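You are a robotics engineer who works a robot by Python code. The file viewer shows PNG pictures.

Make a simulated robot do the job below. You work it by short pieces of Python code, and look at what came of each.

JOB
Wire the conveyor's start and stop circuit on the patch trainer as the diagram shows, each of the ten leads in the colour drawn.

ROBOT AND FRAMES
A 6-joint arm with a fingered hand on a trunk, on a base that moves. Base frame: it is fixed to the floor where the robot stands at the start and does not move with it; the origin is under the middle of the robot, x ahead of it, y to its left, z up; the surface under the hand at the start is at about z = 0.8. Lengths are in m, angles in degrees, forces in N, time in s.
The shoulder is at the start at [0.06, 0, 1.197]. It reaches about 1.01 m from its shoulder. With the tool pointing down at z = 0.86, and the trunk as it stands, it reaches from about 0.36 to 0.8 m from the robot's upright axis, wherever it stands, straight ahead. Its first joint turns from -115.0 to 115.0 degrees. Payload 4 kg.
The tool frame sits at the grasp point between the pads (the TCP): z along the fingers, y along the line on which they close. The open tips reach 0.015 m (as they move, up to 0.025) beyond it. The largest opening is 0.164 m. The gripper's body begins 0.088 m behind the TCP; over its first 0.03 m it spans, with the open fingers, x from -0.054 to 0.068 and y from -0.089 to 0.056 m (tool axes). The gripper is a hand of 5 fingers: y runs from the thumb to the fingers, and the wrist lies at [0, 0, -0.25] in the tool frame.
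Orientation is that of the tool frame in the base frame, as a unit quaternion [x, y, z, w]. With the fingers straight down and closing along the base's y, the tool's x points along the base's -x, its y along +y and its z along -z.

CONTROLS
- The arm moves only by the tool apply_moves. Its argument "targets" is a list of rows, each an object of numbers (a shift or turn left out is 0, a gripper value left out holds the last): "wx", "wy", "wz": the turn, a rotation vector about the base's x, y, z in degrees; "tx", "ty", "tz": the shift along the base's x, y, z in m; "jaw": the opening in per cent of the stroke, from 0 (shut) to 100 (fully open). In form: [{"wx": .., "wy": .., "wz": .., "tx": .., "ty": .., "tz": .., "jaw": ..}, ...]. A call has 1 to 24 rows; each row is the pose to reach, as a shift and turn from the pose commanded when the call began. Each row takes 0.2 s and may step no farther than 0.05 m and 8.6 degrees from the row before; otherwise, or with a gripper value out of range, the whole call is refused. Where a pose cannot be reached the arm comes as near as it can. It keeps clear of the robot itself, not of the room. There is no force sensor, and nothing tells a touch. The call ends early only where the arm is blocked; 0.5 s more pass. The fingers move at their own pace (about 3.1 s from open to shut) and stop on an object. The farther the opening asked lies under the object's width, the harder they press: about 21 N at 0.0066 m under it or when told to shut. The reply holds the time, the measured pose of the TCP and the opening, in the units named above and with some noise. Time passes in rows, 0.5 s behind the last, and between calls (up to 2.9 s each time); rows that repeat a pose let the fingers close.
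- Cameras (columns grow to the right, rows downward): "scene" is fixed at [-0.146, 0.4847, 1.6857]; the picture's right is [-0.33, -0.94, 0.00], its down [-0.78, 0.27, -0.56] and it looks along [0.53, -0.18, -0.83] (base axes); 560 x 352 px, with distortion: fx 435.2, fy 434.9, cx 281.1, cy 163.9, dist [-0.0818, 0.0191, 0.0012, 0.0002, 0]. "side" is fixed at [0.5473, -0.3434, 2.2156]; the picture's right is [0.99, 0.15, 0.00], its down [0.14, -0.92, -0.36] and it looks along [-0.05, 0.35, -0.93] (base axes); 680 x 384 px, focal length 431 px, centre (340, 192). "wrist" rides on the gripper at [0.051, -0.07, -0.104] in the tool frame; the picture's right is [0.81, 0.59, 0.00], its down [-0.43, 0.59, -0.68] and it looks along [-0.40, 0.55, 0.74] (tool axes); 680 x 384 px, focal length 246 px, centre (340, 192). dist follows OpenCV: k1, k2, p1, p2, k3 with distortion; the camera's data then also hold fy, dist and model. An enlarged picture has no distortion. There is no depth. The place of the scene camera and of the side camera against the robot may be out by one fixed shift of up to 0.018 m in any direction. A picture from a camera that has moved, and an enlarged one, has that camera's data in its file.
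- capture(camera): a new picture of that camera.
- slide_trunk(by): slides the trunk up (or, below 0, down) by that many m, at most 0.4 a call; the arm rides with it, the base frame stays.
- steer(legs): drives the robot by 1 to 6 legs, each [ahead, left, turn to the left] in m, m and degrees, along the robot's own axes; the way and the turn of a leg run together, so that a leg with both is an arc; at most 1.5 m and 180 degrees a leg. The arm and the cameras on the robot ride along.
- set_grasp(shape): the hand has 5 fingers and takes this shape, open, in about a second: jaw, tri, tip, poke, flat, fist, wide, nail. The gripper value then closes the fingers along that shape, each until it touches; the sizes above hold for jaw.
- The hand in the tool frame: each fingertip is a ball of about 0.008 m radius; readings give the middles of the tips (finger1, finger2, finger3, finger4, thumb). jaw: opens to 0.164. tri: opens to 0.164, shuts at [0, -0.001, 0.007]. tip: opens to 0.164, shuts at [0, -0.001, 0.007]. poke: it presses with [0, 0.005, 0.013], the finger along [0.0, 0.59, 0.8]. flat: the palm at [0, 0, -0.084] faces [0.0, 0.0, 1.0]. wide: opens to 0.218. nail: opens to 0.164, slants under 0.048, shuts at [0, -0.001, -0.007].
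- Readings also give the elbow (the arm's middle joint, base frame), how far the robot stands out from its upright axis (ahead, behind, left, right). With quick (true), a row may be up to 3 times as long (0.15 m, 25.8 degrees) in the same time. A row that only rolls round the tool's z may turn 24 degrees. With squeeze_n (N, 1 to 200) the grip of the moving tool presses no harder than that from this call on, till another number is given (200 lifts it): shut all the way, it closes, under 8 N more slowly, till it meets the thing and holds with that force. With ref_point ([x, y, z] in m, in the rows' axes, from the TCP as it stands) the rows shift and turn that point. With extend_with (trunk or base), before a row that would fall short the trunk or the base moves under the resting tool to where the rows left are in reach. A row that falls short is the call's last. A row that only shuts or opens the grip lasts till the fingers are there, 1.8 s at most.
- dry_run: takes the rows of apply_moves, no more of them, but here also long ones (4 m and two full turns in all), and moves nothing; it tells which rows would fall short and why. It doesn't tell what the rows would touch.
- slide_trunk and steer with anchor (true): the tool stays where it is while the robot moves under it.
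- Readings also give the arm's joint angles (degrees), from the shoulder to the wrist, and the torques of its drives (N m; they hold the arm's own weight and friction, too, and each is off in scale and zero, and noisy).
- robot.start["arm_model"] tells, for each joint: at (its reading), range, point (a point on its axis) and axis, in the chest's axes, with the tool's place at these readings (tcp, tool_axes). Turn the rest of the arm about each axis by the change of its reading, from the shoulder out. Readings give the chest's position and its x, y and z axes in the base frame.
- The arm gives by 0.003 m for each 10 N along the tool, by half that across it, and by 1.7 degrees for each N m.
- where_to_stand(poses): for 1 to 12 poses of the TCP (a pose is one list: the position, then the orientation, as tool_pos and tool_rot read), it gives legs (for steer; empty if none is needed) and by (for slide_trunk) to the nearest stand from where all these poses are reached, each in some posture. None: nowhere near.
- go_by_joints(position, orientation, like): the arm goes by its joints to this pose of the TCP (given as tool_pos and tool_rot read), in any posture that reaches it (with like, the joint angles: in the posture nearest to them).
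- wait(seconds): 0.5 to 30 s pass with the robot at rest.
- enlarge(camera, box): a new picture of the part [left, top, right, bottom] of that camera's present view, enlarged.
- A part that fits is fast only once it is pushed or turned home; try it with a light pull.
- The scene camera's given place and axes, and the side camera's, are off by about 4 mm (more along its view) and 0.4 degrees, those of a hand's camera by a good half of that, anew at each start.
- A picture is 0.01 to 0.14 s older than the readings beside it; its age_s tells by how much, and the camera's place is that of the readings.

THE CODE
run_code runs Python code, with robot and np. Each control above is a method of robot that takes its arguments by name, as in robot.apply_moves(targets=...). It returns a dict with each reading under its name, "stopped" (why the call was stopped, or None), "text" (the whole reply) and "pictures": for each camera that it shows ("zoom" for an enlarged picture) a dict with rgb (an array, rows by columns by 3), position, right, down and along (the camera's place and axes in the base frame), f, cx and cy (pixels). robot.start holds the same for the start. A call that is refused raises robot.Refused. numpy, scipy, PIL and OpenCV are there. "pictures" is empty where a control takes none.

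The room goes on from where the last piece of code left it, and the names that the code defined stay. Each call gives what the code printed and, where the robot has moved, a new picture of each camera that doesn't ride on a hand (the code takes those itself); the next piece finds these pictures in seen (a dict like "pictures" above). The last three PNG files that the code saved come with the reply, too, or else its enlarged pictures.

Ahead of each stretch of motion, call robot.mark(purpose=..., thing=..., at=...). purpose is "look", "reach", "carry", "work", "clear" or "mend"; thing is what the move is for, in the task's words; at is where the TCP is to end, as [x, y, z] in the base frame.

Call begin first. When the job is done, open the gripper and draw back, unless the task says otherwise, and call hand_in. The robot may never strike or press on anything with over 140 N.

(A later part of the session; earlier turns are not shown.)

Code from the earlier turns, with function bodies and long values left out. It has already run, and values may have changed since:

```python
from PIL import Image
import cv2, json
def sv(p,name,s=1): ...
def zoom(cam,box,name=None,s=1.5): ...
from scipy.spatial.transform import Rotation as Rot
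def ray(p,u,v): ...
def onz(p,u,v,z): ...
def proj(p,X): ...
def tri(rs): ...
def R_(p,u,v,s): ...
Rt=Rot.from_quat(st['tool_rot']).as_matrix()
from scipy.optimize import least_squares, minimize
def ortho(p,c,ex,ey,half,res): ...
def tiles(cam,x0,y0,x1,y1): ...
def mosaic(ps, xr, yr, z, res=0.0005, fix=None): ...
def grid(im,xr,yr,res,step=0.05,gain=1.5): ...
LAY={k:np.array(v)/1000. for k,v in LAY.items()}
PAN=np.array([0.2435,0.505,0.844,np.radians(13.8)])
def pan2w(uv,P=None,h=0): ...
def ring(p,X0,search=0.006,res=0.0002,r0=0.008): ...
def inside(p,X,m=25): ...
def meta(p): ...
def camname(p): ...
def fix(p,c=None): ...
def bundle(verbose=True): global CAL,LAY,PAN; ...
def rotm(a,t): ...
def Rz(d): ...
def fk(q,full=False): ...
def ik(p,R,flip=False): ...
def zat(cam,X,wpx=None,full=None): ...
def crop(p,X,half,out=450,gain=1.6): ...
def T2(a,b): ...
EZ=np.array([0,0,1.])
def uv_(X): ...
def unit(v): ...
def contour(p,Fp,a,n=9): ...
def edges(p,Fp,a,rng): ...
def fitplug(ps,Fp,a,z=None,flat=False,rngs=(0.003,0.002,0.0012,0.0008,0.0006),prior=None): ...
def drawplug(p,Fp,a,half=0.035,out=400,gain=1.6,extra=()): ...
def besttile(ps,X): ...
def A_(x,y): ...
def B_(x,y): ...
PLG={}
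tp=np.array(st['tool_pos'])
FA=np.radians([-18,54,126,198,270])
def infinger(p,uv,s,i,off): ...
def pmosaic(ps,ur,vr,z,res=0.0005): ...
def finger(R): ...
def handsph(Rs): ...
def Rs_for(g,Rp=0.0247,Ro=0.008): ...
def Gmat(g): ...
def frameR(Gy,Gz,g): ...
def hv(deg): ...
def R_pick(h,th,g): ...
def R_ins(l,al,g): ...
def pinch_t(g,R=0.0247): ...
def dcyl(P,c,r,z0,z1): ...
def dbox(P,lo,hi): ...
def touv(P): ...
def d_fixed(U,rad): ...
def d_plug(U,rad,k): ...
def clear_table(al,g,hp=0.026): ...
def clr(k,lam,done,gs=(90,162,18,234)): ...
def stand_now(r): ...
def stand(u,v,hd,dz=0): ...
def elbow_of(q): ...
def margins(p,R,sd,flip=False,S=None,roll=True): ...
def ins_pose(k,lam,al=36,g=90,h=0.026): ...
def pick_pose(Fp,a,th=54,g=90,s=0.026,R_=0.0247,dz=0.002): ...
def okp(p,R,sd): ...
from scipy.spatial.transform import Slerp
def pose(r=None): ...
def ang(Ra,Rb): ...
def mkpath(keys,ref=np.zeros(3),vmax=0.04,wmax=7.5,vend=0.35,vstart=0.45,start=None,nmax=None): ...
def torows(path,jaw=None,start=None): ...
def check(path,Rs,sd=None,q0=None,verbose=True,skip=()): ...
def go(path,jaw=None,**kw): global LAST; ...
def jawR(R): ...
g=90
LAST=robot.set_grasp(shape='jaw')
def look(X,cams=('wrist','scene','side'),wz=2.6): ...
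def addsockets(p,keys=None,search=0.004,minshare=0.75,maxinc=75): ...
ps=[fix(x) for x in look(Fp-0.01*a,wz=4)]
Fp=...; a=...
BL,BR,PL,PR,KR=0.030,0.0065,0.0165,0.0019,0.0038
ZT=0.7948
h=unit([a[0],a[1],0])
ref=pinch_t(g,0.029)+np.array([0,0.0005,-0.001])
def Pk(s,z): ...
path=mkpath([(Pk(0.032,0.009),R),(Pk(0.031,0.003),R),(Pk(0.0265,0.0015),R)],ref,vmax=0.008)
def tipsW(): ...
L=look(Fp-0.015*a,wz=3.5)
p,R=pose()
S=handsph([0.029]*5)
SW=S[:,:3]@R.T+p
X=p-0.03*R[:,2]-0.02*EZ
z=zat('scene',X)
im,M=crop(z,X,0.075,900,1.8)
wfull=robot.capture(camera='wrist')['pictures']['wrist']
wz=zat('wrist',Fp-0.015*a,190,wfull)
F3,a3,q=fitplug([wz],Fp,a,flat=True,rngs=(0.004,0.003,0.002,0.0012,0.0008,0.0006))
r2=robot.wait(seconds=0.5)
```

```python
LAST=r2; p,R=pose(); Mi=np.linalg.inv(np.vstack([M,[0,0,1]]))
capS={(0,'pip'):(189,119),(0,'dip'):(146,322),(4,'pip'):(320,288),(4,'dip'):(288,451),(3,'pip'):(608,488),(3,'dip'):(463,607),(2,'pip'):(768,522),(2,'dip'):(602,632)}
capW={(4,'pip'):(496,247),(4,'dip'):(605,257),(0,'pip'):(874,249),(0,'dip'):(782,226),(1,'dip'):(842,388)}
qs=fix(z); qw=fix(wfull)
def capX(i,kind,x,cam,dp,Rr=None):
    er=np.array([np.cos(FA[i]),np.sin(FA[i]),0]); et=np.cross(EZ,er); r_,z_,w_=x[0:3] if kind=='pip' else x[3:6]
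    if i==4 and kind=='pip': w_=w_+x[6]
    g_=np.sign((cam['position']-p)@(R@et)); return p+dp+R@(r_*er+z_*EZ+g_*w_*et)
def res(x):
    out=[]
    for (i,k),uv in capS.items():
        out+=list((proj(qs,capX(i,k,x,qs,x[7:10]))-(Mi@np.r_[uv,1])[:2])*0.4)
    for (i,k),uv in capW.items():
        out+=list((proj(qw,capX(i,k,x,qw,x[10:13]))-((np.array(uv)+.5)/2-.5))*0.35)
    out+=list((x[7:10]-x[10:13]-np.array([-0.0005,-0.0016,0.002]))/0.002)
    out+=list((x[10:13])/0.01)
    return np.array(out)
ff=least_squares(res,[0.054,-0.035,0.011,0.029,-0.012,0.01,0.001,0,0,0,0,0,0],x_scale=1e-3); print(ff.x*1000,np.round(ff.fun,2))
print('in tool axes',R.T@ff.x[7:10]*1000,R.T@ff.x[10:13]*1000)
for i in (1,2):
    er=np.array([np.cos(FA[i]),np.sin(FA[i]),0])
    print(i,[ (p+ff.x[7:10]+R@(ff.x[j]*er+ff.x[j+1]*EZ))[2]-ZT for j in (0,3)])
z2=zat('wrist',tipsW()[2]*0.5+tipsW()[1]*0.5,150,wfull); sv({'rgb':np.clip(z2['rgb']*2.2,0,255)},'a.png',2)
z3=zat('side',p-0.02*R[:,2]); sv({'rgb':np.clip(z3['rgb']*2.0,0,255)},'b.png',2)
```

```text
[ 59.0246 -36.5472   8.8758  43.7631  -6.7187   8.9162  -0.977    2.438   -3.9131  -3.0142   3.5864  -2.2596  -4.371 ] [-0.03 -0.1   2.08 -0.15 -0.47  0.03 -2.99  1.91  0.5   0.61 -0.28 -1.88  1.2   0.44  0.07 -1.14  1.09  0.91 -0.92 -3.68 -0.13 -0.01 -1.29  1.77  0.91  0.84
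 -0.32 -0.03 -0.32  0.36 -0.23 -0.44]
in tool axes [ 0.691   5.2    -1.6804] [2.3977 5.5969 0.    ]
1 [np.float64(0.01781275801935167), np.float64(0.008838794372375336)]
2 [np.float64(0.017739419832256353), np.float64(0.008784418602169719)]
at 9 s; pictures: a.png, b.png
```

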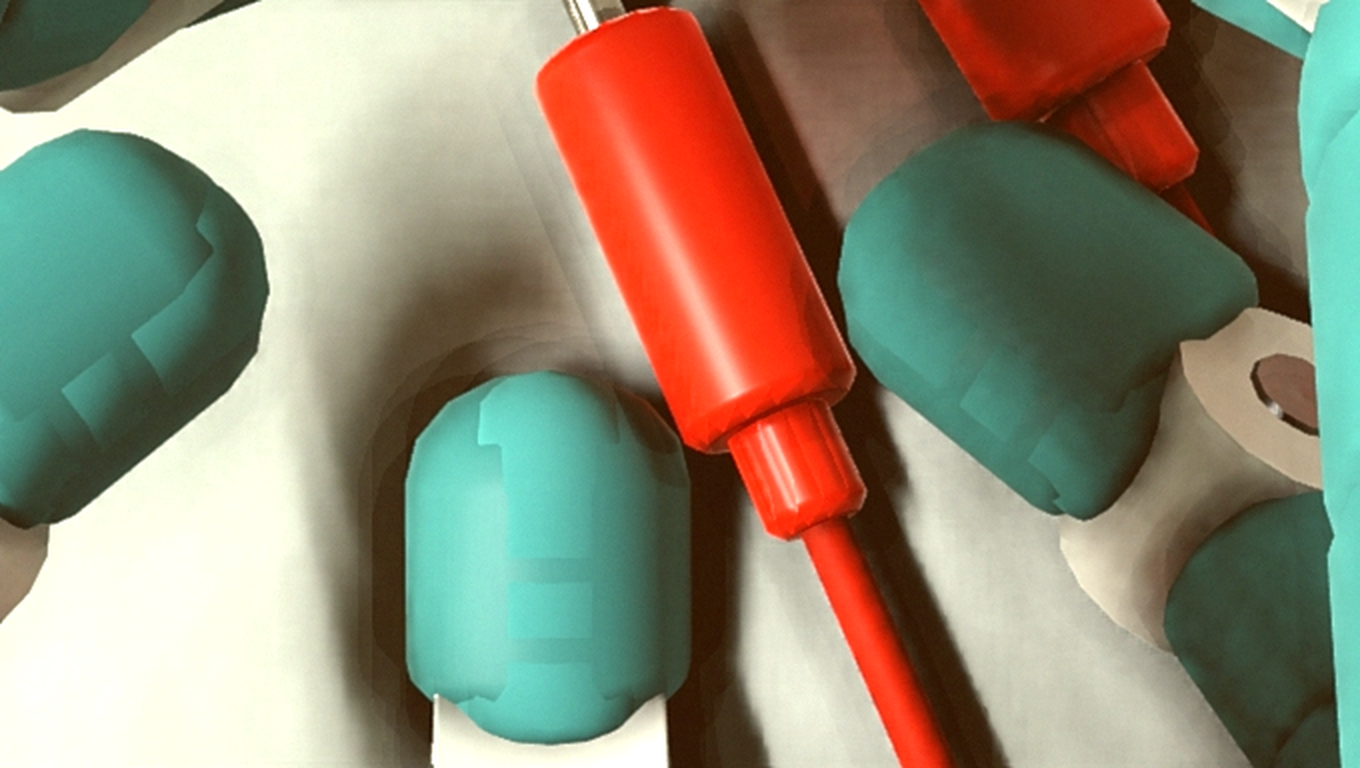

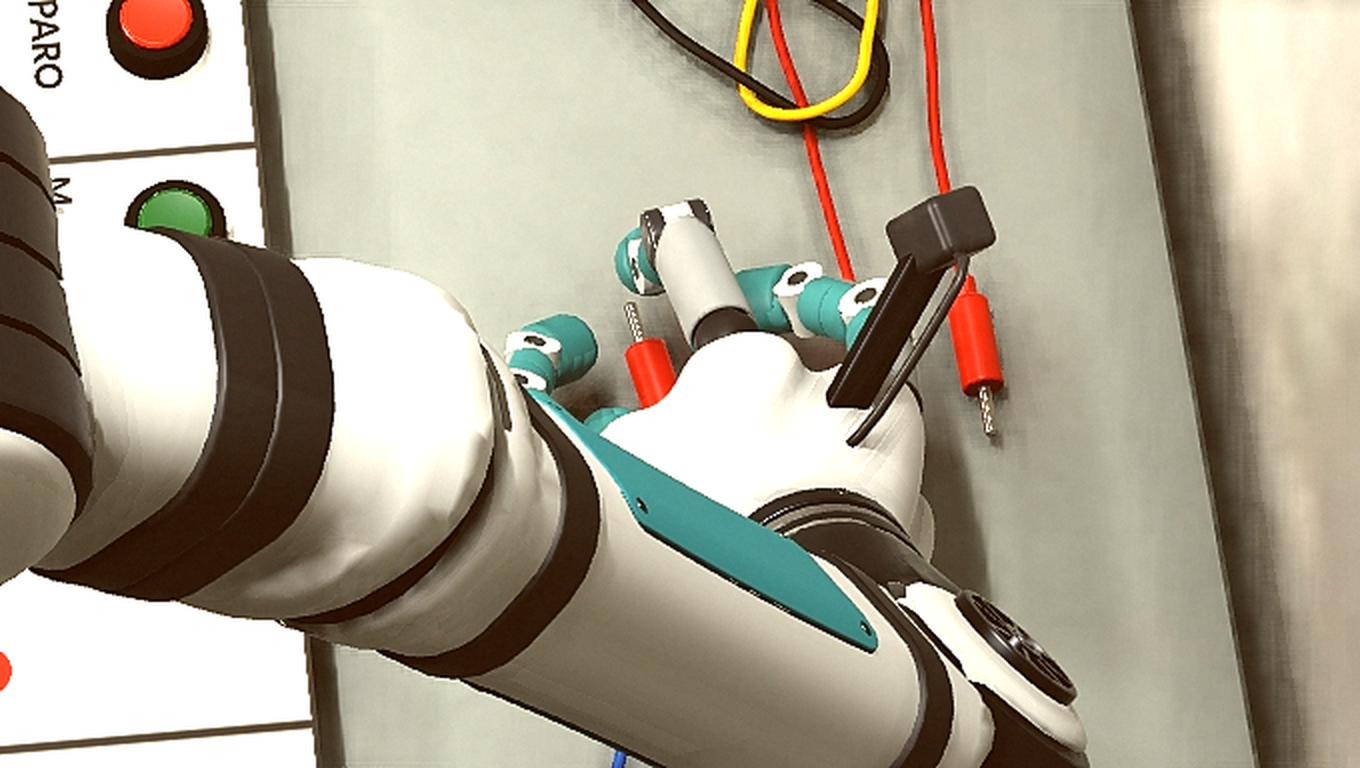

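```python
qd=fix(z3)
capD={(0,'dip'):(797,278),(0,'pip'):(864,296),(3,'dip'):(534,342),(3,'pip'):(531,380)}
for k,uv in capD.items():
    rs=[R_(qd,*uv,2),ray(qs,*(Mi@np.r_[capS[k],1])[:2])]
    X,e=tri(rs); t=R.T@(X-p); i=k[0]; er=np.array([np.cos(FA[i]),np.sin(FA[i]),0]); et=np.cross(EZ,er)
    print(k,'tool',t*1000,'r,t,z',np.round(np.array([t@er,t@et,t[2]])*1000,1),np.round(e,4))
    if k in capW:
        o,d=R_(qw,*capW[k],2); print('    wrist ray misses by',R.T@((X-o)-((X-o)@d)*d)*1000)
print('camera in tool',Rt.T@(robot.start['pictures']['wrist']['position']-tp),R.T@(wfull['position']-p))
print(R.T@np.stack([wfull['right'],wfull['down'],wfull['along']],1))
# the same in the picture before the touch
Mtc=Rt.T@np.stack([robot.start['pictures']['wrist'][k] for k in ('right','down','along')],1); ctc=Rt.T@(robot.start['pictures']['wrist']['position']-tp)
sv({'rgb':np.clip(ps[1]['rgb']*1.8,0,255)},'a.png',2.4)
```

```text
(0, 'dip') tool [ 41.2958 -17.8352  -6.9245] r,t,z [44.8 -4.2 -6.9] [0.0003 0.0003]
    wrist ray misses by [-2.3059 -0.2845 -0.0767]
(0, 'pip') tool [ 53.2991 -22.6352 -38.3874] r,t,z [ 57.7  -5.1 -38.4] [0.0001 0.0001]
    wrist ray misses by [-2.4849 -0.2258  0.2595]
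(3, 'dip') tool [-40.0115 -17.5092  -7.2504] r,t,z [43.5  4.3 -7.3] [0.0002 0.0002]
(3, 'pip') tool [-49.0053 -19.8344 -37.6576] r,t,z [ 52.7   3.7 -37.7] [0.0016 0.0016]
camera in tool [ 0.0512 -0.0706 -0.1008] [ 0.0524 -0.0666 -0.1043]
[[ 0.8084 -0.4335 -0.3981]
 [ 0.5886  0.5951  0.5472]
 [-0.0003 -0.6768  0.7362]]
at 9 s; pictures: a.png
```

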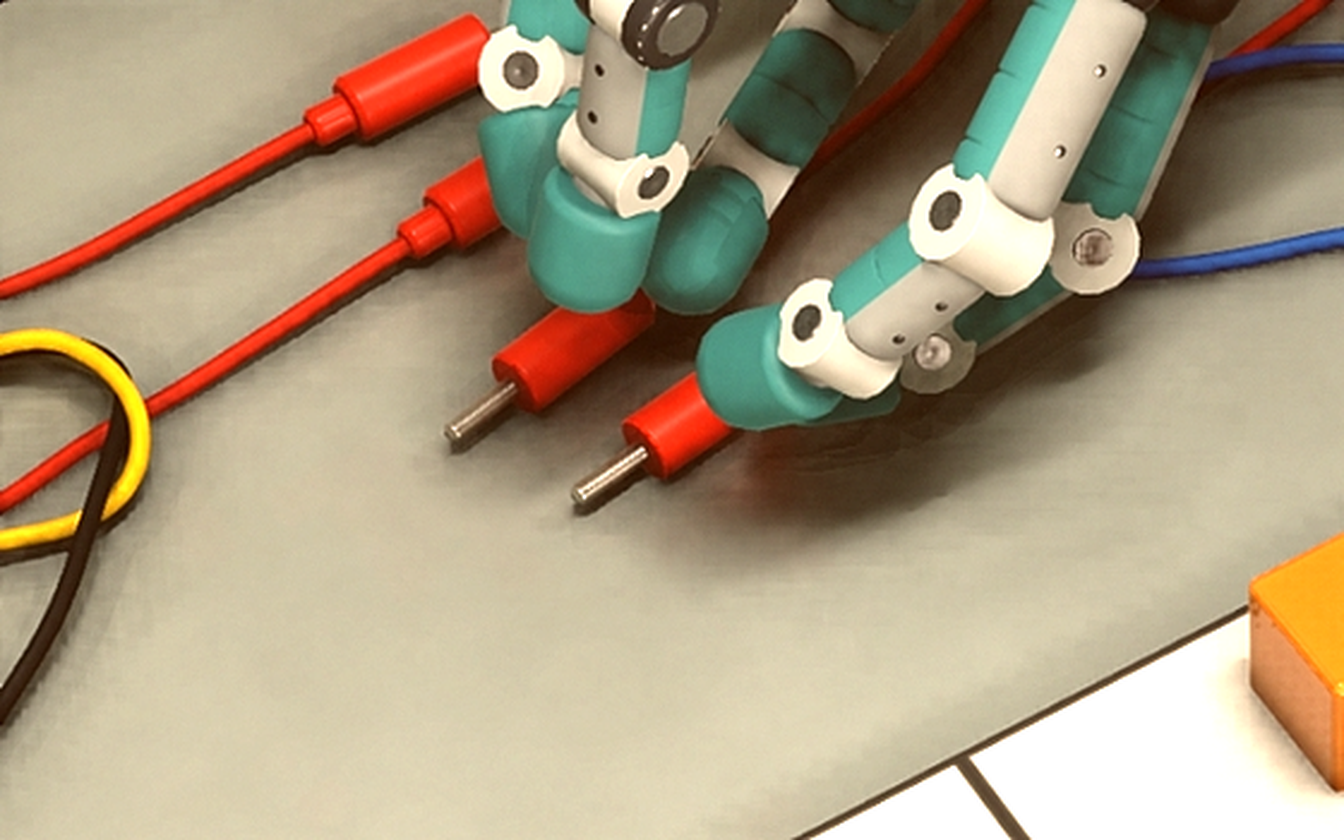

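```python
def finger(R):
    t=(R-0.029)/(0.09-0.029); an=np.radians(46-55*t); T=np.array([R,0.007]); D=T+0.0203*np.array([np.sin(an),-np.cos(an)])
    M=np.array([0.045,-0.085]); d=np.linalg.norm(D-M); e=(D-M)/d; d=min(d,0.0839)
    al=(0.05**2-0.034**2+d*d)/(2*d); P=M+al*e+np.sqrt(max(0.05**2-al*al,0))*np.array([e[1],-e[0]])
    return [(T,0.008),((T+D)/2,0.0085),(D,0.009),(D*2/3+P/3,0.009),(D/3+P*2/3,0.0095),(P,0.0105),(P*2/3+M/3,0.0105),(P/3+M*2/3,0.0105),(M,0.011)]
print([np.round(finger(x)[j][0],4) for x in (0.008,0.029,0.09) for j in (2,5)])
p,R0=pose(); refd=np.array([0,0.809*0.0438,-0.007]); Pd=p+R0@refd
R=R_pick(h,44,g)
path=mkpath([(Pd+0.004*EZ+0.002*h,Slerp([0,1],Rot.from_matrix([R0,R]))(0.4).as_matrix()),(Pd+0.0028*EZ+0.006*h,R)],refd,vmax=0.005,wmax=3)
go(path); print(LAST['fingertips'],LAST['joint torques'])
L=look(Fp-0.015*a,wz=3.5); im1=np.hstack([drawplug(q,Fp,a,0.04,500) for q in L])
LAST=robot.apply_moves(targets=[dict(jaw=0)],squeeze_n=8); print(LAST['text'])
L=look(Fp-0.015*a,wz=3.5); im2=np.hstack([drawplug(q,Fp,a,0.04,500) for q in L])
Image.fromarray(np.vstack([im1,im2])).save('b.png')
```

```text
[array([ 0.0264, -0.0016]), array([ 0.0361, -0.0358]), array([ 0.0436, -0.0071]), array([ 0.0595, -0.0372]), array([ 0.0868, -0.0131]), array([ 0.0748, -0.0449])]
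t 10.5 err mm [ 1.2 -0.2  1. ] deg 0.36 width 0.0417 q [-20.3, 63.2, 0.0, 82.1, 58.0, 55.2, 43.2]
[[0.0264, -0.009, 0.0064], [0.0168, 0.0238, 0.0063], [-0.0173, 0.0225, 0.0066], [-0.027, -0.009, 0.0052], [0.0004, -0.0295, 0.0074]] [-1.73, -21.28, -0.59, -2.6, 0.27, 0.03, -0.01]
clock: 12.9
tool_pos: [0.5489, 0.3696, 0.8266]
tool_rot: [0.906, 0.19, -0.076, -0.371]
gripper_width: 0.0
shape: jaw
fingertips: [[0.0065, 0.0009, 0.0102], [0.0139, 0.0165, 0.0081], [-0.0053, 0.008, 0.0107], [-0.0104, -0.0023, 0.0119], [0.0002, -0.0066, 0.0101]]
joint angles: [-20.4, 63.5, 0.0, 82.2, 58.4, 55.4, 42.8]
joint torques: [-0.18, -25.49, -0.82, -3.7, 0.46, 0.39, 0.04]
elbow: [0.3702, 0.1149, 1.3214]
joints allow a turn about the tool's z of: [130.0, -210.0]
trunk travel left (down, up): [-0.725, 0.265]
robot x, y, heading: [0.0003, -0.002, -0.2]
stands out: [0.68, 0.308, 0.393, 0.308]
chest position: [0.0019, 0.0022, 1.1975]
chest axes: [[1.0, 0.0, -0.0018], [0.0, 1.0, -0.0017], [0.0018, 0.0017, 1.0]]
at 14 s; pictures: scene, side, b.png
```

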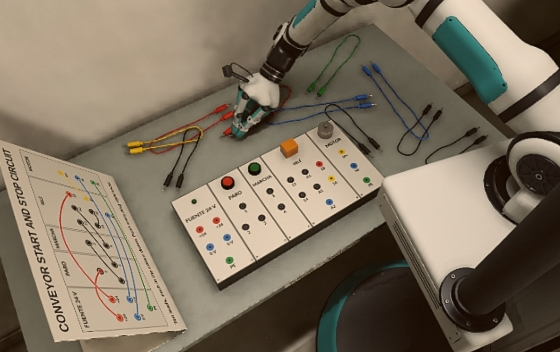

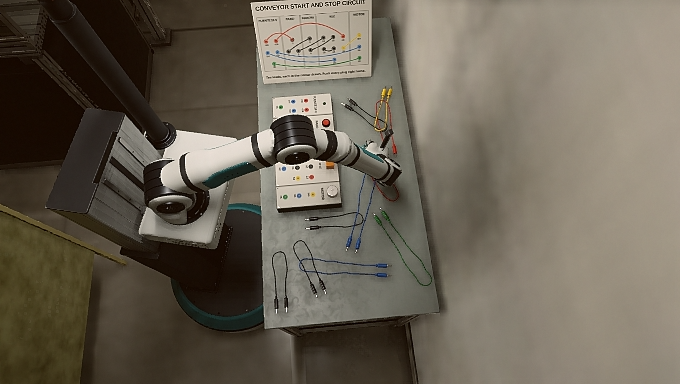

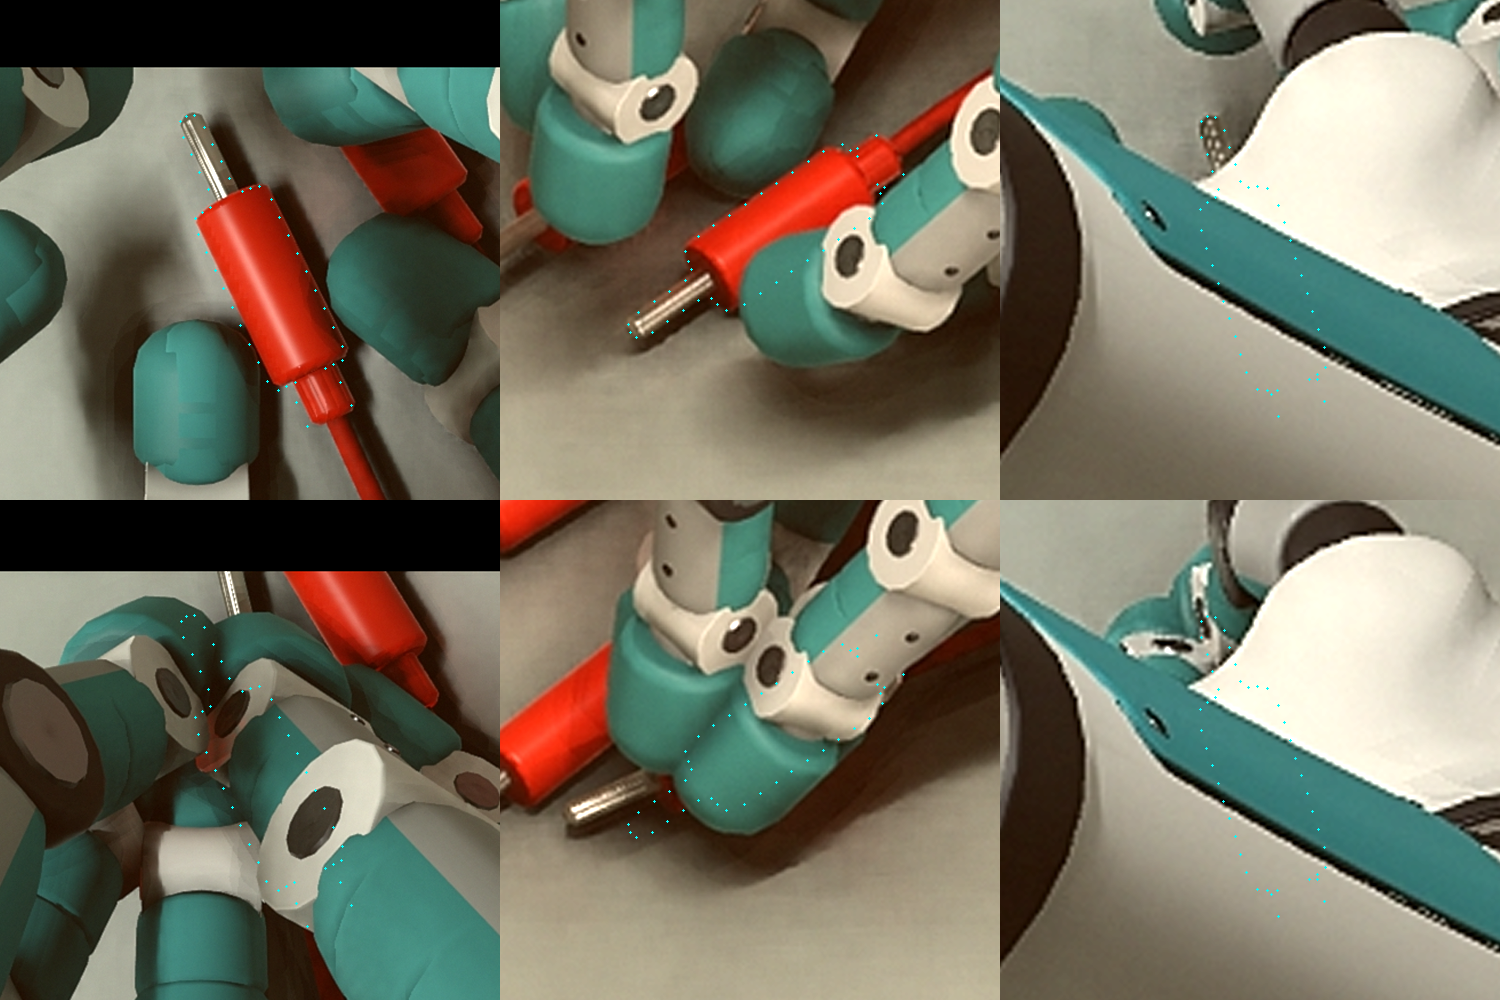

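```python
wfull=robot.capture(camera='wrist')['pictures']['wrist']; sv({'rgb':np.clip(wfull['rgb']*1.7,0,255)},'a.png',2)
z=zat('scene',Fp); im,M=crop(z,Fp,0.06,900,2.0); Image.fromarray(im).save('b.png')
Lw=zat('wrist',Fp+0.015*a,170,wfull); sv({'rgb':np.clip(Lw['rgb']*1.7,0,255)},'c.png',1.6)
print(tipsW())
```

```text
[[0.5523 0.3782 0.8187]
 [0.5641 0.3696 0.8093]
 [0.5434 0.3691 0.8133]
 [0.5354 0.3746 0.8197]
 [0.5444 0.3805 0.824 ]]
at 14 s; pictures: a.png, b.png, c.png
```

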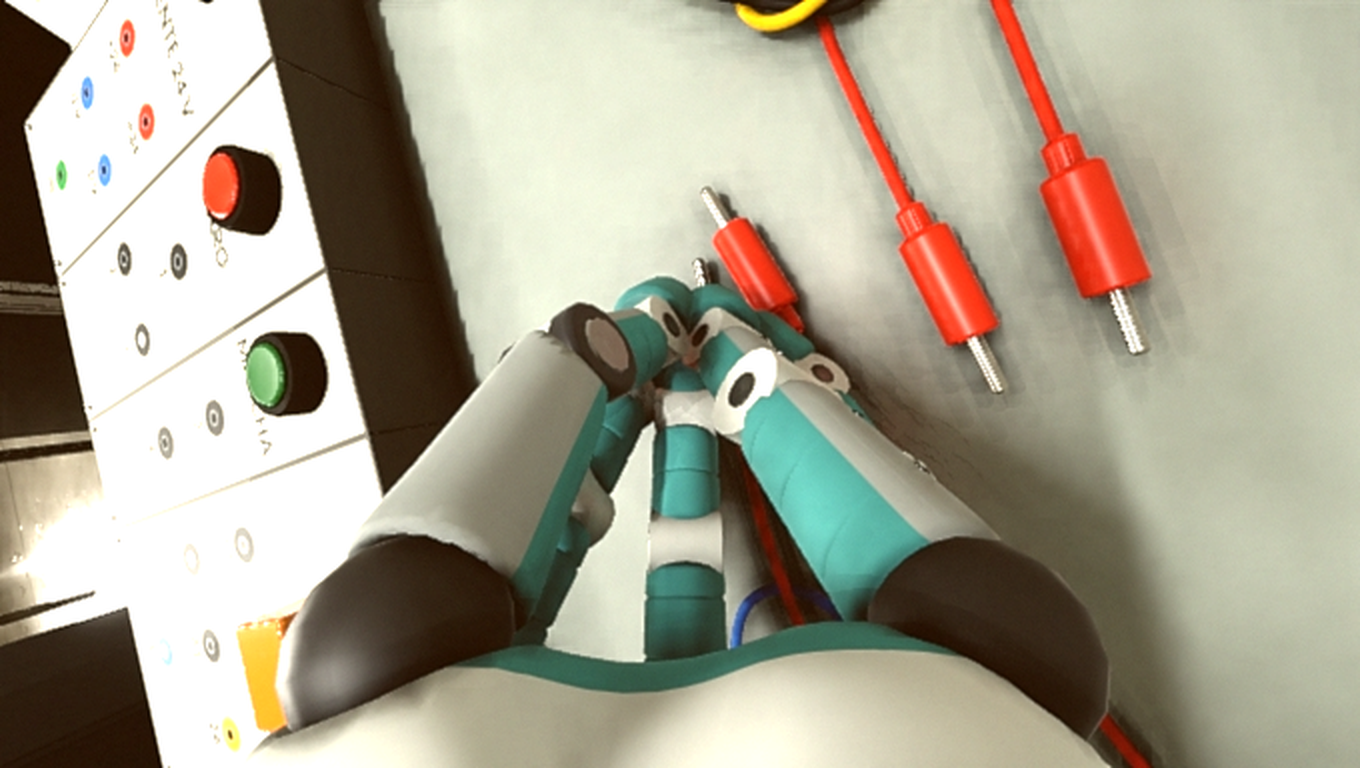

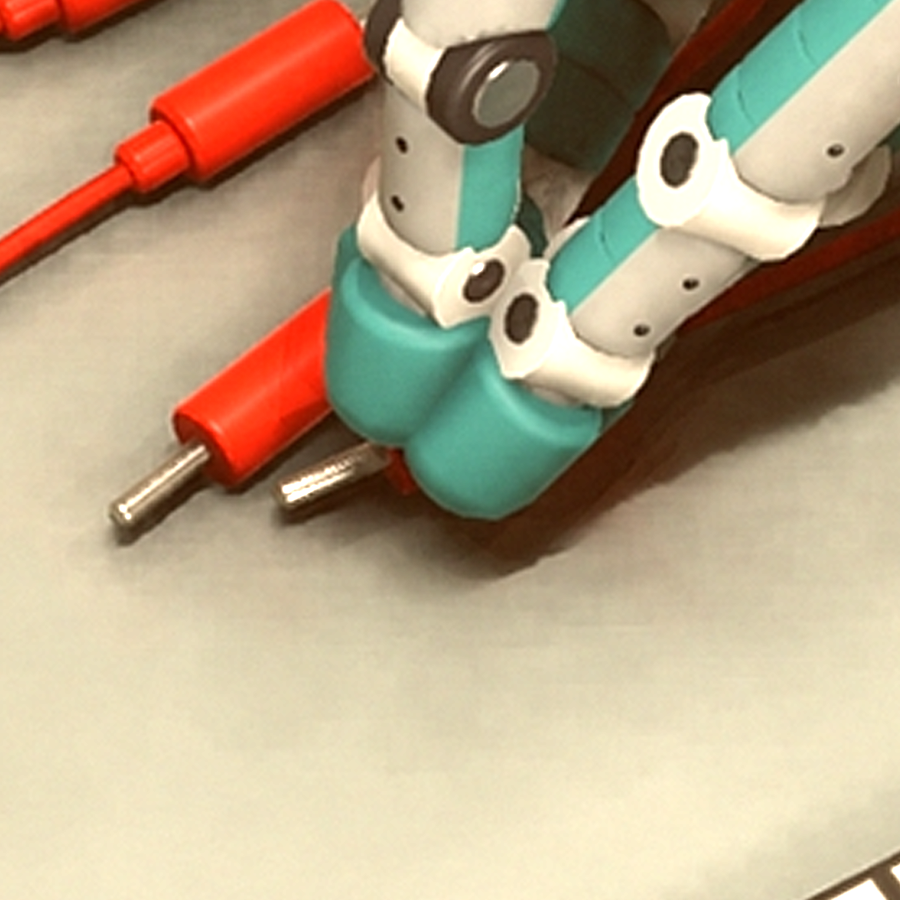

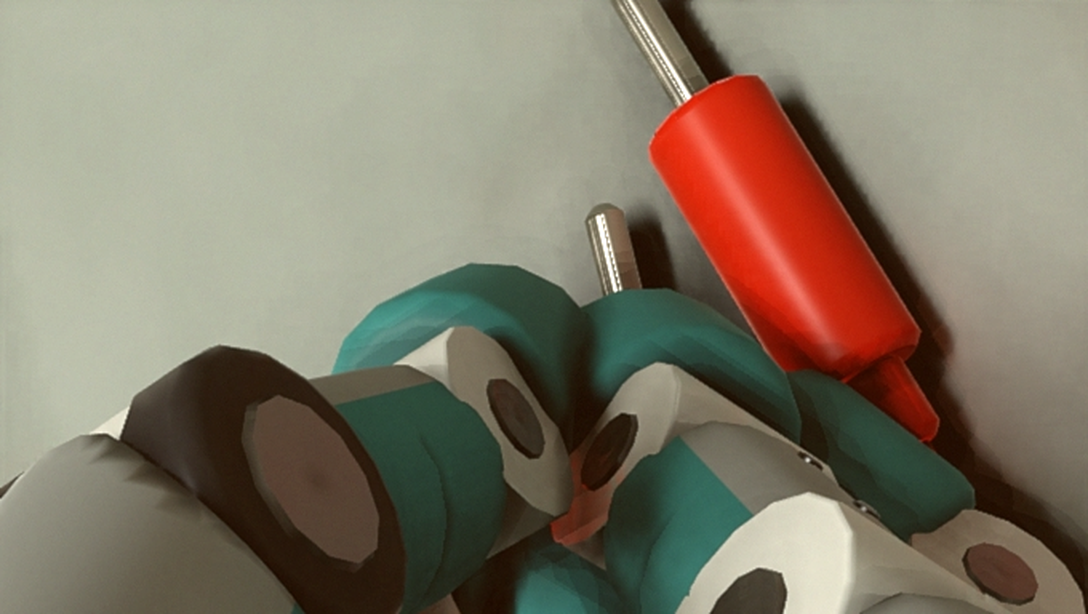

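```python
robot.mark(purpose='mend',thing='red lead, first plug',at=[0.535,0.365,0.84])
p,R=pose(); side_=np.cross(EZ,h)
path=mkpath([(p+0.004*EZ+0.004*side_,R),(p+0.016*EZ+0.012*side_,R)],vmax=0.008)
go(path); print(LAST['fingertips'])
L=look(Fp-0.005*a,wz=3.0); Image.fromarray(np.hstack([crop(q,Fp-0.005*a,0.05,520,1.9)[0] for q in L])).save('b.png')
```

```text
t 16.0 err mm [-2.1 -2.   2.1] deg 0.00 width 0.0 q [-20.3, 59.9, 0.0, 86.7, 58.9, 54.9, 41.7]
[[0.0077, 0.0007, 0.0115], [0.0085, 0.0112, 0.0046], [-0.002, 0.0066, 0.0093], [-0.0085, -0.002, 0.0103], [0.0004, -0.0087, 0.0076]]
at 16 s; pictures: scene, side, b.png
```

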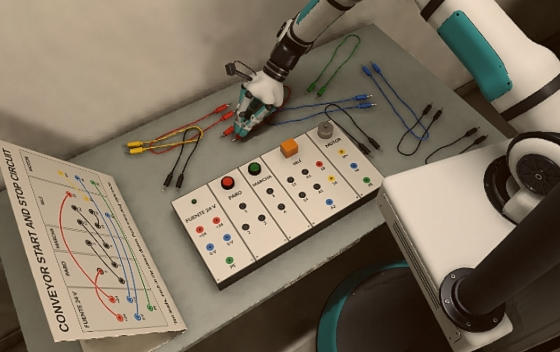

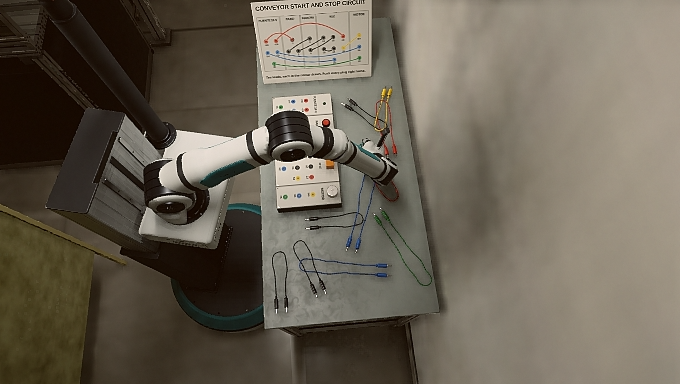

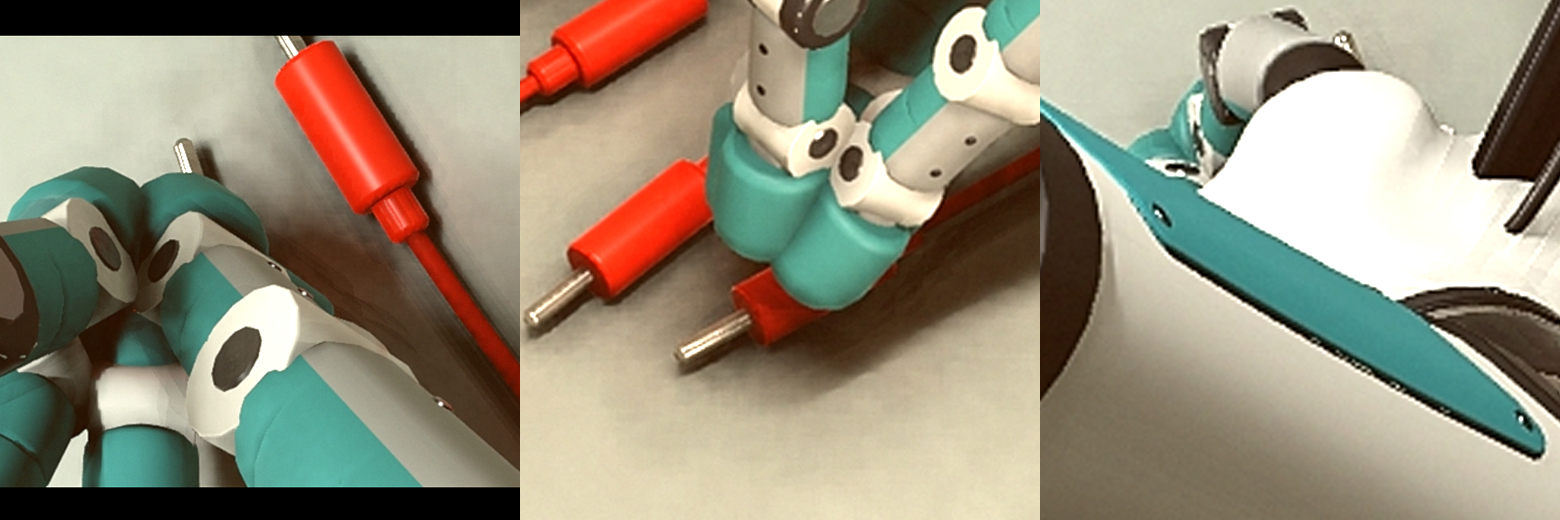

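```python
def R_cross(d,side=1,beta=0):
    """tool frame with the pin direction d along side*x, the pin's side dipped by beta"""
    b=np.radians(beta); ax=np.cos(b)*d-np.sin(b)*EZ; z=-np.sin(b)*d-np.cos(b)*EZ; x=side*ax
    return np.stack([x,np.cross(z,x),z],1)
_finger=finger
def finger(R):
    if R<0.1: return _finger(R)
    T=np.array([0.1165,-0.009]); D=np.array([0.1085,-0.0275]); P=np.array([0.087,-0.056]); M=np.array([0.045,-0.085])
    return [(T,0.009),((T+D)/2,0.0095),(D,0.0095),(D*2/3+P/3,0.0095),(D/3+P*2/3,0.010),(P,0.0105),(P*2/3+M/3,0.0105),(P/3+M*2/3,0.0105),(M,0.011)]
def TRI(R): return [0.116,R,R,0.116,R]
sd=stand_now(LAST)
for sd_ in (1,-1):
    R=R_cross(h,sd_); print(sd_,margins(Fp+0.05*EZ,R,sd))
for nm,uv,dh,sd_ in (('NR',(0.416,-0.064),180,1),('FL',(-0.011,0.142),-90,-1),('FR',(0.402,0.142),-90,1),('FRr',(0.416,0.128),180,-1),('NL',(-0.011,-0.078),90,1),('FLl',(-0.025,0.128),0,1)):
    d=hv(dh); T=pan2w(uv,h=-0.008)
    for b,sl in ((30,30),(0,90)):
        P=T-0.035*(np.cos(np.radians(sl))*d-np.sin(np.radians(sl))*EZ); print(nm,b,margins(P,R_cross(d,sd_,b),sd))
for k in ('23','PEm','A2','M-','+24l'): print(k,margins(pan2w(LAY[k],h=0.025),R_cross(hv(180),1),sd))
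```

```text
1 (array([-37.7686,  54.4652,  82.5645,   0.0152,  42.9138,  14.2916]), np.float64(38.08619736373104), np.float64(0.2732181729324474))
-1 (array([ -37.7686,   54.4652,   82.5645,    0.0152,   42.9138, -165.7084]), np.float64(6.291632122261348), np.float64(0.2732181729324474))
NR 30 (array([-42.6829,  33.6812, 145.018 , -59.2889,  30.6198,  87.8123]), np.float64(1.9820287097750509), np.float64(0.027555149774986534))
NR 0 (array([-22.9045,  20.5045, 152.9463,   0.4183,   6.4991,   8.6216]), np.float64(-5.946287567370604), np.float64(0.03279884712479303))
FL 30 (array([ -66.6274,   55.1279,   88.1798,  -55.5181,   28.9689, -169.4284]), np.float64(2.57164754283599), np.float64(0.20693856335225053))
FL 0 (array([-59.9286,  57.1519,  74.34  ,  -0.0607,  48.4586, 136.1017]), np.float64(32.54140262996376), np.float64(0.2545414506256117))
FR 30 (array([ -22.309 ,   36.9433,  132.271 , -167.3056,   19.428 ,   85.3488]), np.float64(-3.3056314141499), np.float64(0.16067826789112793))
FR 0 (array([-20.5271,  35.4796, 118.1513,   0.1196,  26.3222, -83.4472]), np.float64(28.84871446099129), np.float64(0.21429631484040484))
FRr 30 (array([ -30.9063,   43.1437,  115.3784,  -46.4965,   41.1722, -122.0924]), np.float64(31.621625553993653), np.float64(0.20645126639820766))
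FRr 0 (array([ -18.9136,   34.1364,  120.9946,    0.1354,   24.8236, -175.0766]), np.float64(-3.076647663207666), np.float64(0.20260895663887696))
NL 30 (array([-69.0947,  53.1858,  92.3786,  29.5028,  56.3497, 123.8968]), np.float64(24.65033361342129), np.float64(0.19780467889255127))
NL 0 (array([-77.7339,  41.879 , 104.9323,  -0.1566,  33.1597, 153.9978]), np.float64(18.00220997638729), np.float64(0.19850146662406137))
FLl 30 (array([-55.3928,  54.6307,  89.2277,  57.0475,  26.4316, 171.5257]), np.float64(0.4743037681210467), np.float64(0.2097452260471705))
FLl 0 (array([ -61.6822,   57.2549,   74.1402,   -0.0662,   48.5568, -132.1415]), np.float64(32.44318426384903), np.float64(0.2541093230479942))
23 (array([-35.9938,  29.9835, 130.6028,   0.0447,  19.3573,  22.0842]), np.float64(16.397163679680546), np.float64(0.11571779327134257))
PEm (array([-30.748 ,  22.4058, 148.8546,   0.1858,   8.6846,  16.697 ]), np.float64(-1.8545535190173723), np.float64(0.039619220103711494))
A2 (array([-49.2323,  25.3649, 141.3011,  -0.082 ,  13.2778,  35.4447]), np.float64(5.69892174459423), np.float64(0.017222834008921828))
M- (array([-28.259 ,  25.256 , 141.5728,   0.1509,  13.1179,  14.2447]), np.float64(5.427201441634878), np.float64(0.08537491031233635))
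+24l (array([-65.9861,  48.263 ,  92.3907,  -0.0944,  39.3023,  52.1916]), np.float64(41.69768316974872), np.float64(0.21503788791788275))
at 16 s; pictures: none, as the robot has not moved
```

```python
STA={'NR':((0.416,-0.064),180,1),'FL':((-0.011,0.142),-90,-1),'FR':((0.402,0.142),-90,1),'FRr':((0.416,0.128),180,-1),'NL':((-0.011,-0.078),90,1),'FLl':((-0.025,0.128),0,1),'NRn':((0.402,-0.078),90,-1),'NLl':((-0.025,-0.064),0,-1)}
def sta_poses(nm):
    uv,dh,sd_=STA[nm]; d=hv(dh); T=pan2w(uv,h=-0.008); out=[]
    for b,sl in ((30,30),(15,60),(0,90)):
        R=R_cross(d,sd_,b); out.append((T-0.035*(np.cos(np.radians(sl))*d-np.sin(np.radians(sl))*EZ)-0.009*R[:,2],R))
    return out
def ok2(p,R,sd,m=4):
    q,jm,d=margins(p,R,sd,roll=False); return jm>m and d>0.03
res=[]
for u in np.arange(0.1,0.56,0.05):
    for v in np.arange(-0.52,-0.35,0.02):
        for dz in (-0.1,0,0.1):
            sd=stand(u,v,0,dz); Rv=R_cross(hv(180),1)
            ni=[k for k in LAY if not (ok2(pan2w(LAY[k],h=0.025),Rv,sd) and ok2(pan2w(LAY[k],h=0.08),Rv,sd,2))]
            ns=[k for k in ('NR','FL','NL','FRr') if not all(ok2(p,R,sd) for p,R in sta_poses(k))]
            npk=[k for k in PLG if not ok2(PLG[k][0]-0.018*PLG[k][1],Rv,sd)]
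            res.append((3*len(ni)+3*len(ns)+len(npk),float(round(u,2)),float(round(v,2)),dz,ni,ns,npk))
res.sort(key=lambda x:x[0])
for r_ in res[:22]: print(r_)
```

```text
(2, 0.25, -0.44, -0.1, [], [], ['Y1', 'Y2'])
(2, 0.25, -0.42, 0, [], [], ['Y1', 'Y2'])
(2, 0.3, -0.44, -0.1, [], [], ['Y1', 'Y2'])
(3, 0.1, -0.42, 0, [], [], ['Bb1', 'Bb2', 'Y1'])
(3, 0.15, -0.42, -0.1, [], [], ['Bb1', 'Bb2', 'Y1'])
(3, 0.15, -0.42, 0, [], [], ['Bb1', 'Bb2', 'Y1'])
(3, 0.3, -0.46, -0.1, [], [], ['Y1', 'Y2', 'Ra1'])
(3, 0.3, -0.46, 0, [], [], ['Y1', 'Y2', 'Ra1'])
(3, 0.3, -0.44, 0, [], [], ['Y1', 'Y2', 'Ra1'])
(3, 0.3, -0.42, 0.1, [], [], ['Y1', 'Y2', 'Ra1'])
(3, 0.35, -0.46, -0.1, [], [], ['Y1', 'Y2', 'Ra1'])
(3, 0.35, -0.44, -0.1, [], [], ['Y1', 'Y2', 'Ra1'])
(3, 0.35, -0.44, 0, [], [], ['Y1', 'Y2', 'Ra1'])
(3, 0.4, -0.44, -0.1, [], [], ['Y1', 'Y2', 'Ra1'])
(3, 0.4, -0.44, 0, [], [], ['Y1', 'Y2', 'Ra1'])
(4, 0.1, -0.44, -0.1, [], [], ['G1', 'Bb1', 'Bb2', 'Y1'])
(4, 0.15, -0.44, -0.1, [], [], ['Bb1', 'Bb2', 'Y1', 'Y2'])
(4, 0.2, -0.44, -0.1, [], [], ['Bb1', 'Bb2', 'Y1', 'Y2'])
(4, 0.2, -0.44, 0, [], [], ['Bb1', 'Bb2', 'Y1', 'Y2'])
(4, 0.2, -0.42, 0, [], [], ['Bb1', 'Bb2', 'Y1', 'Y2'])
(4, 0.25, -0.46, -0.1, [], [], ['Bb2', 'Y1', 'Y2', 'Ra1'])
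(4, 0.25, -0.44, 0, [], [], ['Bb2', 'Y1', 'Y2', 'Ra1'])
at 16 s; pictures: none, as the robot has not moved
```

```python
p,R0=pose(); R=R_cross(h,1); Pt=Fp-0.01*h+0.012*side_+0.085*EZ
robot.mark(purpose='reach',thing='red lead, first plug',at=[float(x) for x in Fp-0.01*h])
path=mkpath([(p+0.025*EZ,Slerp([0,1],Rot.from_matrix([R0,R]))(0.12).as_matrix()),(Pt,R)],wmax=8)
check(path,[0.012]*5); go(path)
tgt=pan2w((0.25,-0.435)); print(tgt)
# an arc of 14 degrees: the chord is turned by half of it
d=Rz(-7)@np.array([tgt[0]-0.0003,tgt[1]+0.002,0])
LAST=robot.steer(legs=[[float(d[0]),float(d[1]),14.0]],anchor=True); print(LAST['text'])
LAST=robot.set_grasp(shape='tri'); print(LAST['text'])
print(uv_(np.array(LAST['chest position'])))
```

```text
rows 15 joint margin 24 chest 0.276 step 5 min q5 44 end [-37.  49.  87.   0.  44.  14.] {}
t 19.3 err mm [ 0.4  0.3 -2.3] deg 0.41 width 0.0 q [-37.2, 48.7, 0.0, 87.4, -0.4, 43.9, 14.1]
[-0.1136  0.1684  0.8402]
clock: 23.8
tool_pos: [0.5428, 0.3597, 0.8842]
tool_rot: [0.552, 0.834, -0.003, 0.0]
gripper_width: 0.0
shape: jaw
fingertips: [[0.0077, 0.0007, 0.0115], [0.0085, 0.0112, 0.0046], [-0.002, 0.0066, 0.0093], [-0.0085, -0.002, 0.0103], [0.0004, -0.0087, 0.0076]]
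joint angles: [-2.7, 51.4, 0.0, 82.1, -0.2, 46.5, -6.7]
joint torques: [-0.23, -25.94, -1.14, -6.16, -0.11, -0.07, 0.0]
elbow: [0.2335, 0.2711, 1.3858]
trunk travel left (down, up): [-0.725, 0.265]
robot x, y, heading: [-0.1131, 0.1708, 13.7]
stands out: [0.738, 0.341, 0.309, 0.308]
chest position: [-0.1092, 0.1734, 1.1971]
chest axes: [[0.9721, 0.2347, -0.0021], [-0.2347, 0.9721, -0.0012], [0.0018, 0.0016, 1.0]]
clock: 24.7
tool_pos: [0.5427, 0.3597, 0.8844]
tool_rot: [0.55, 0.835, -0.002, 0.0]
gripper_width: 0.1563
shape: tri
fingertips: [[0.1091, -0.0357, -0.0064], [0.0495, 0.0682, 0.0088], [-0.0481, 0.0668, 0.0103], [-0.1088, -0.0346, -0.0076], [0.0, -0.0842, 0.0096]]
joint angles: [-2.8, 51.4, 0.0, 82.2, -0.2, 46.5, -6.6]
joint torques: [-0.2, -26.33, -1.02, -6.1, 0.04, 0.0, 0.04]
elbow: [0.2332, 0.2683, 1.3881]
trunk travel left (down, up): [-0.725, 0.265]
robot x, y, heading: [-0.1129, 0.1707, 13.7]
stands out: [0.766, 0.342, 0.309, 0.308]
chest position: [-0.1089, 0.1731, 1.1971]
chest axes: [[0.9721, 0.2346, -0.0021], [-0.2346, 0.9721, -0.001], [0.0018, 0.0014, 1.0]]
[ 0.2466 -0.4293  1.1971]
at 25 s; pictures: scene, side
```

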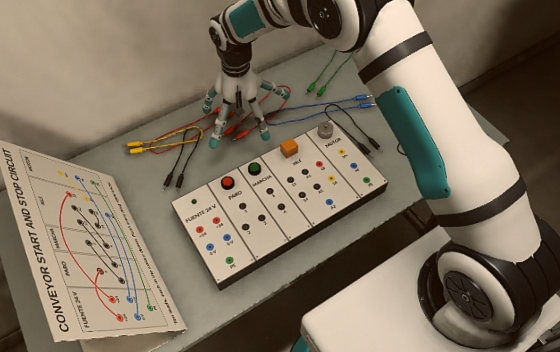

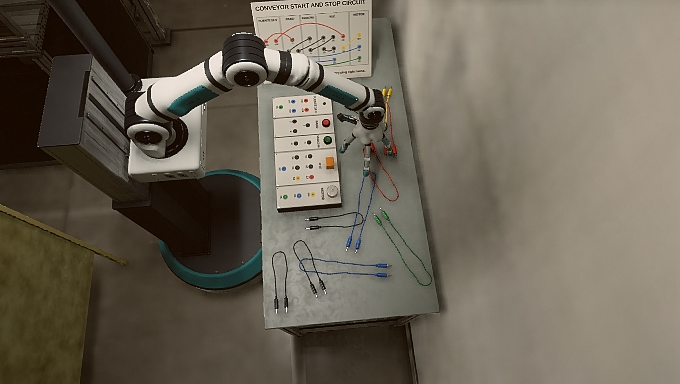

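```python
wfull=robot.capture(camera='wrist')['pictures']['wrist']; sv({'rgb':np.clip(wfull['rgb']*1.5,0,255)},'a.png',1.8)
p,R=pose(); print('camera in tool',R.T@(wfull['position']-p),'world off',wfull['position']-p-R@np.array([0.051,-0.07,-0.104]))
zs=zat('scene',p-0.03*EZ); zd_=zat('side',p-0.03*EZ)
TW=tipsW()
ims=[]
for q in (zs,zd_):
    im,M=crop(q,p-0.02*EZ,0.13,800,1.7)
    for X in TW:
        u=M@np.r_[proj(fix(q),X),1]; cv2.drawMarker(im,(int(u[0]),int(u[1])),(255,0,255),cv2.MARKER_CROSS,9,1)
    ims.append(im)
Image.fromarray(np.hstack(ims)).save('b.png')
L=look(Fp-0.01*a,wz=3.0)
F0=Fp+0.008*h+0.006*side_
Image.fromarray(np.hstack([drawplug(q,F0,Rz(-8)@a,0.05,520) for q in L])).save('c.png')
```

```text
camera in tool [ 0.05   -0.0707 -0.1026] world off [-0.0003 -0.0012 -0.0014]
at 25 s; pictures: a.png, b.png, c.png
```

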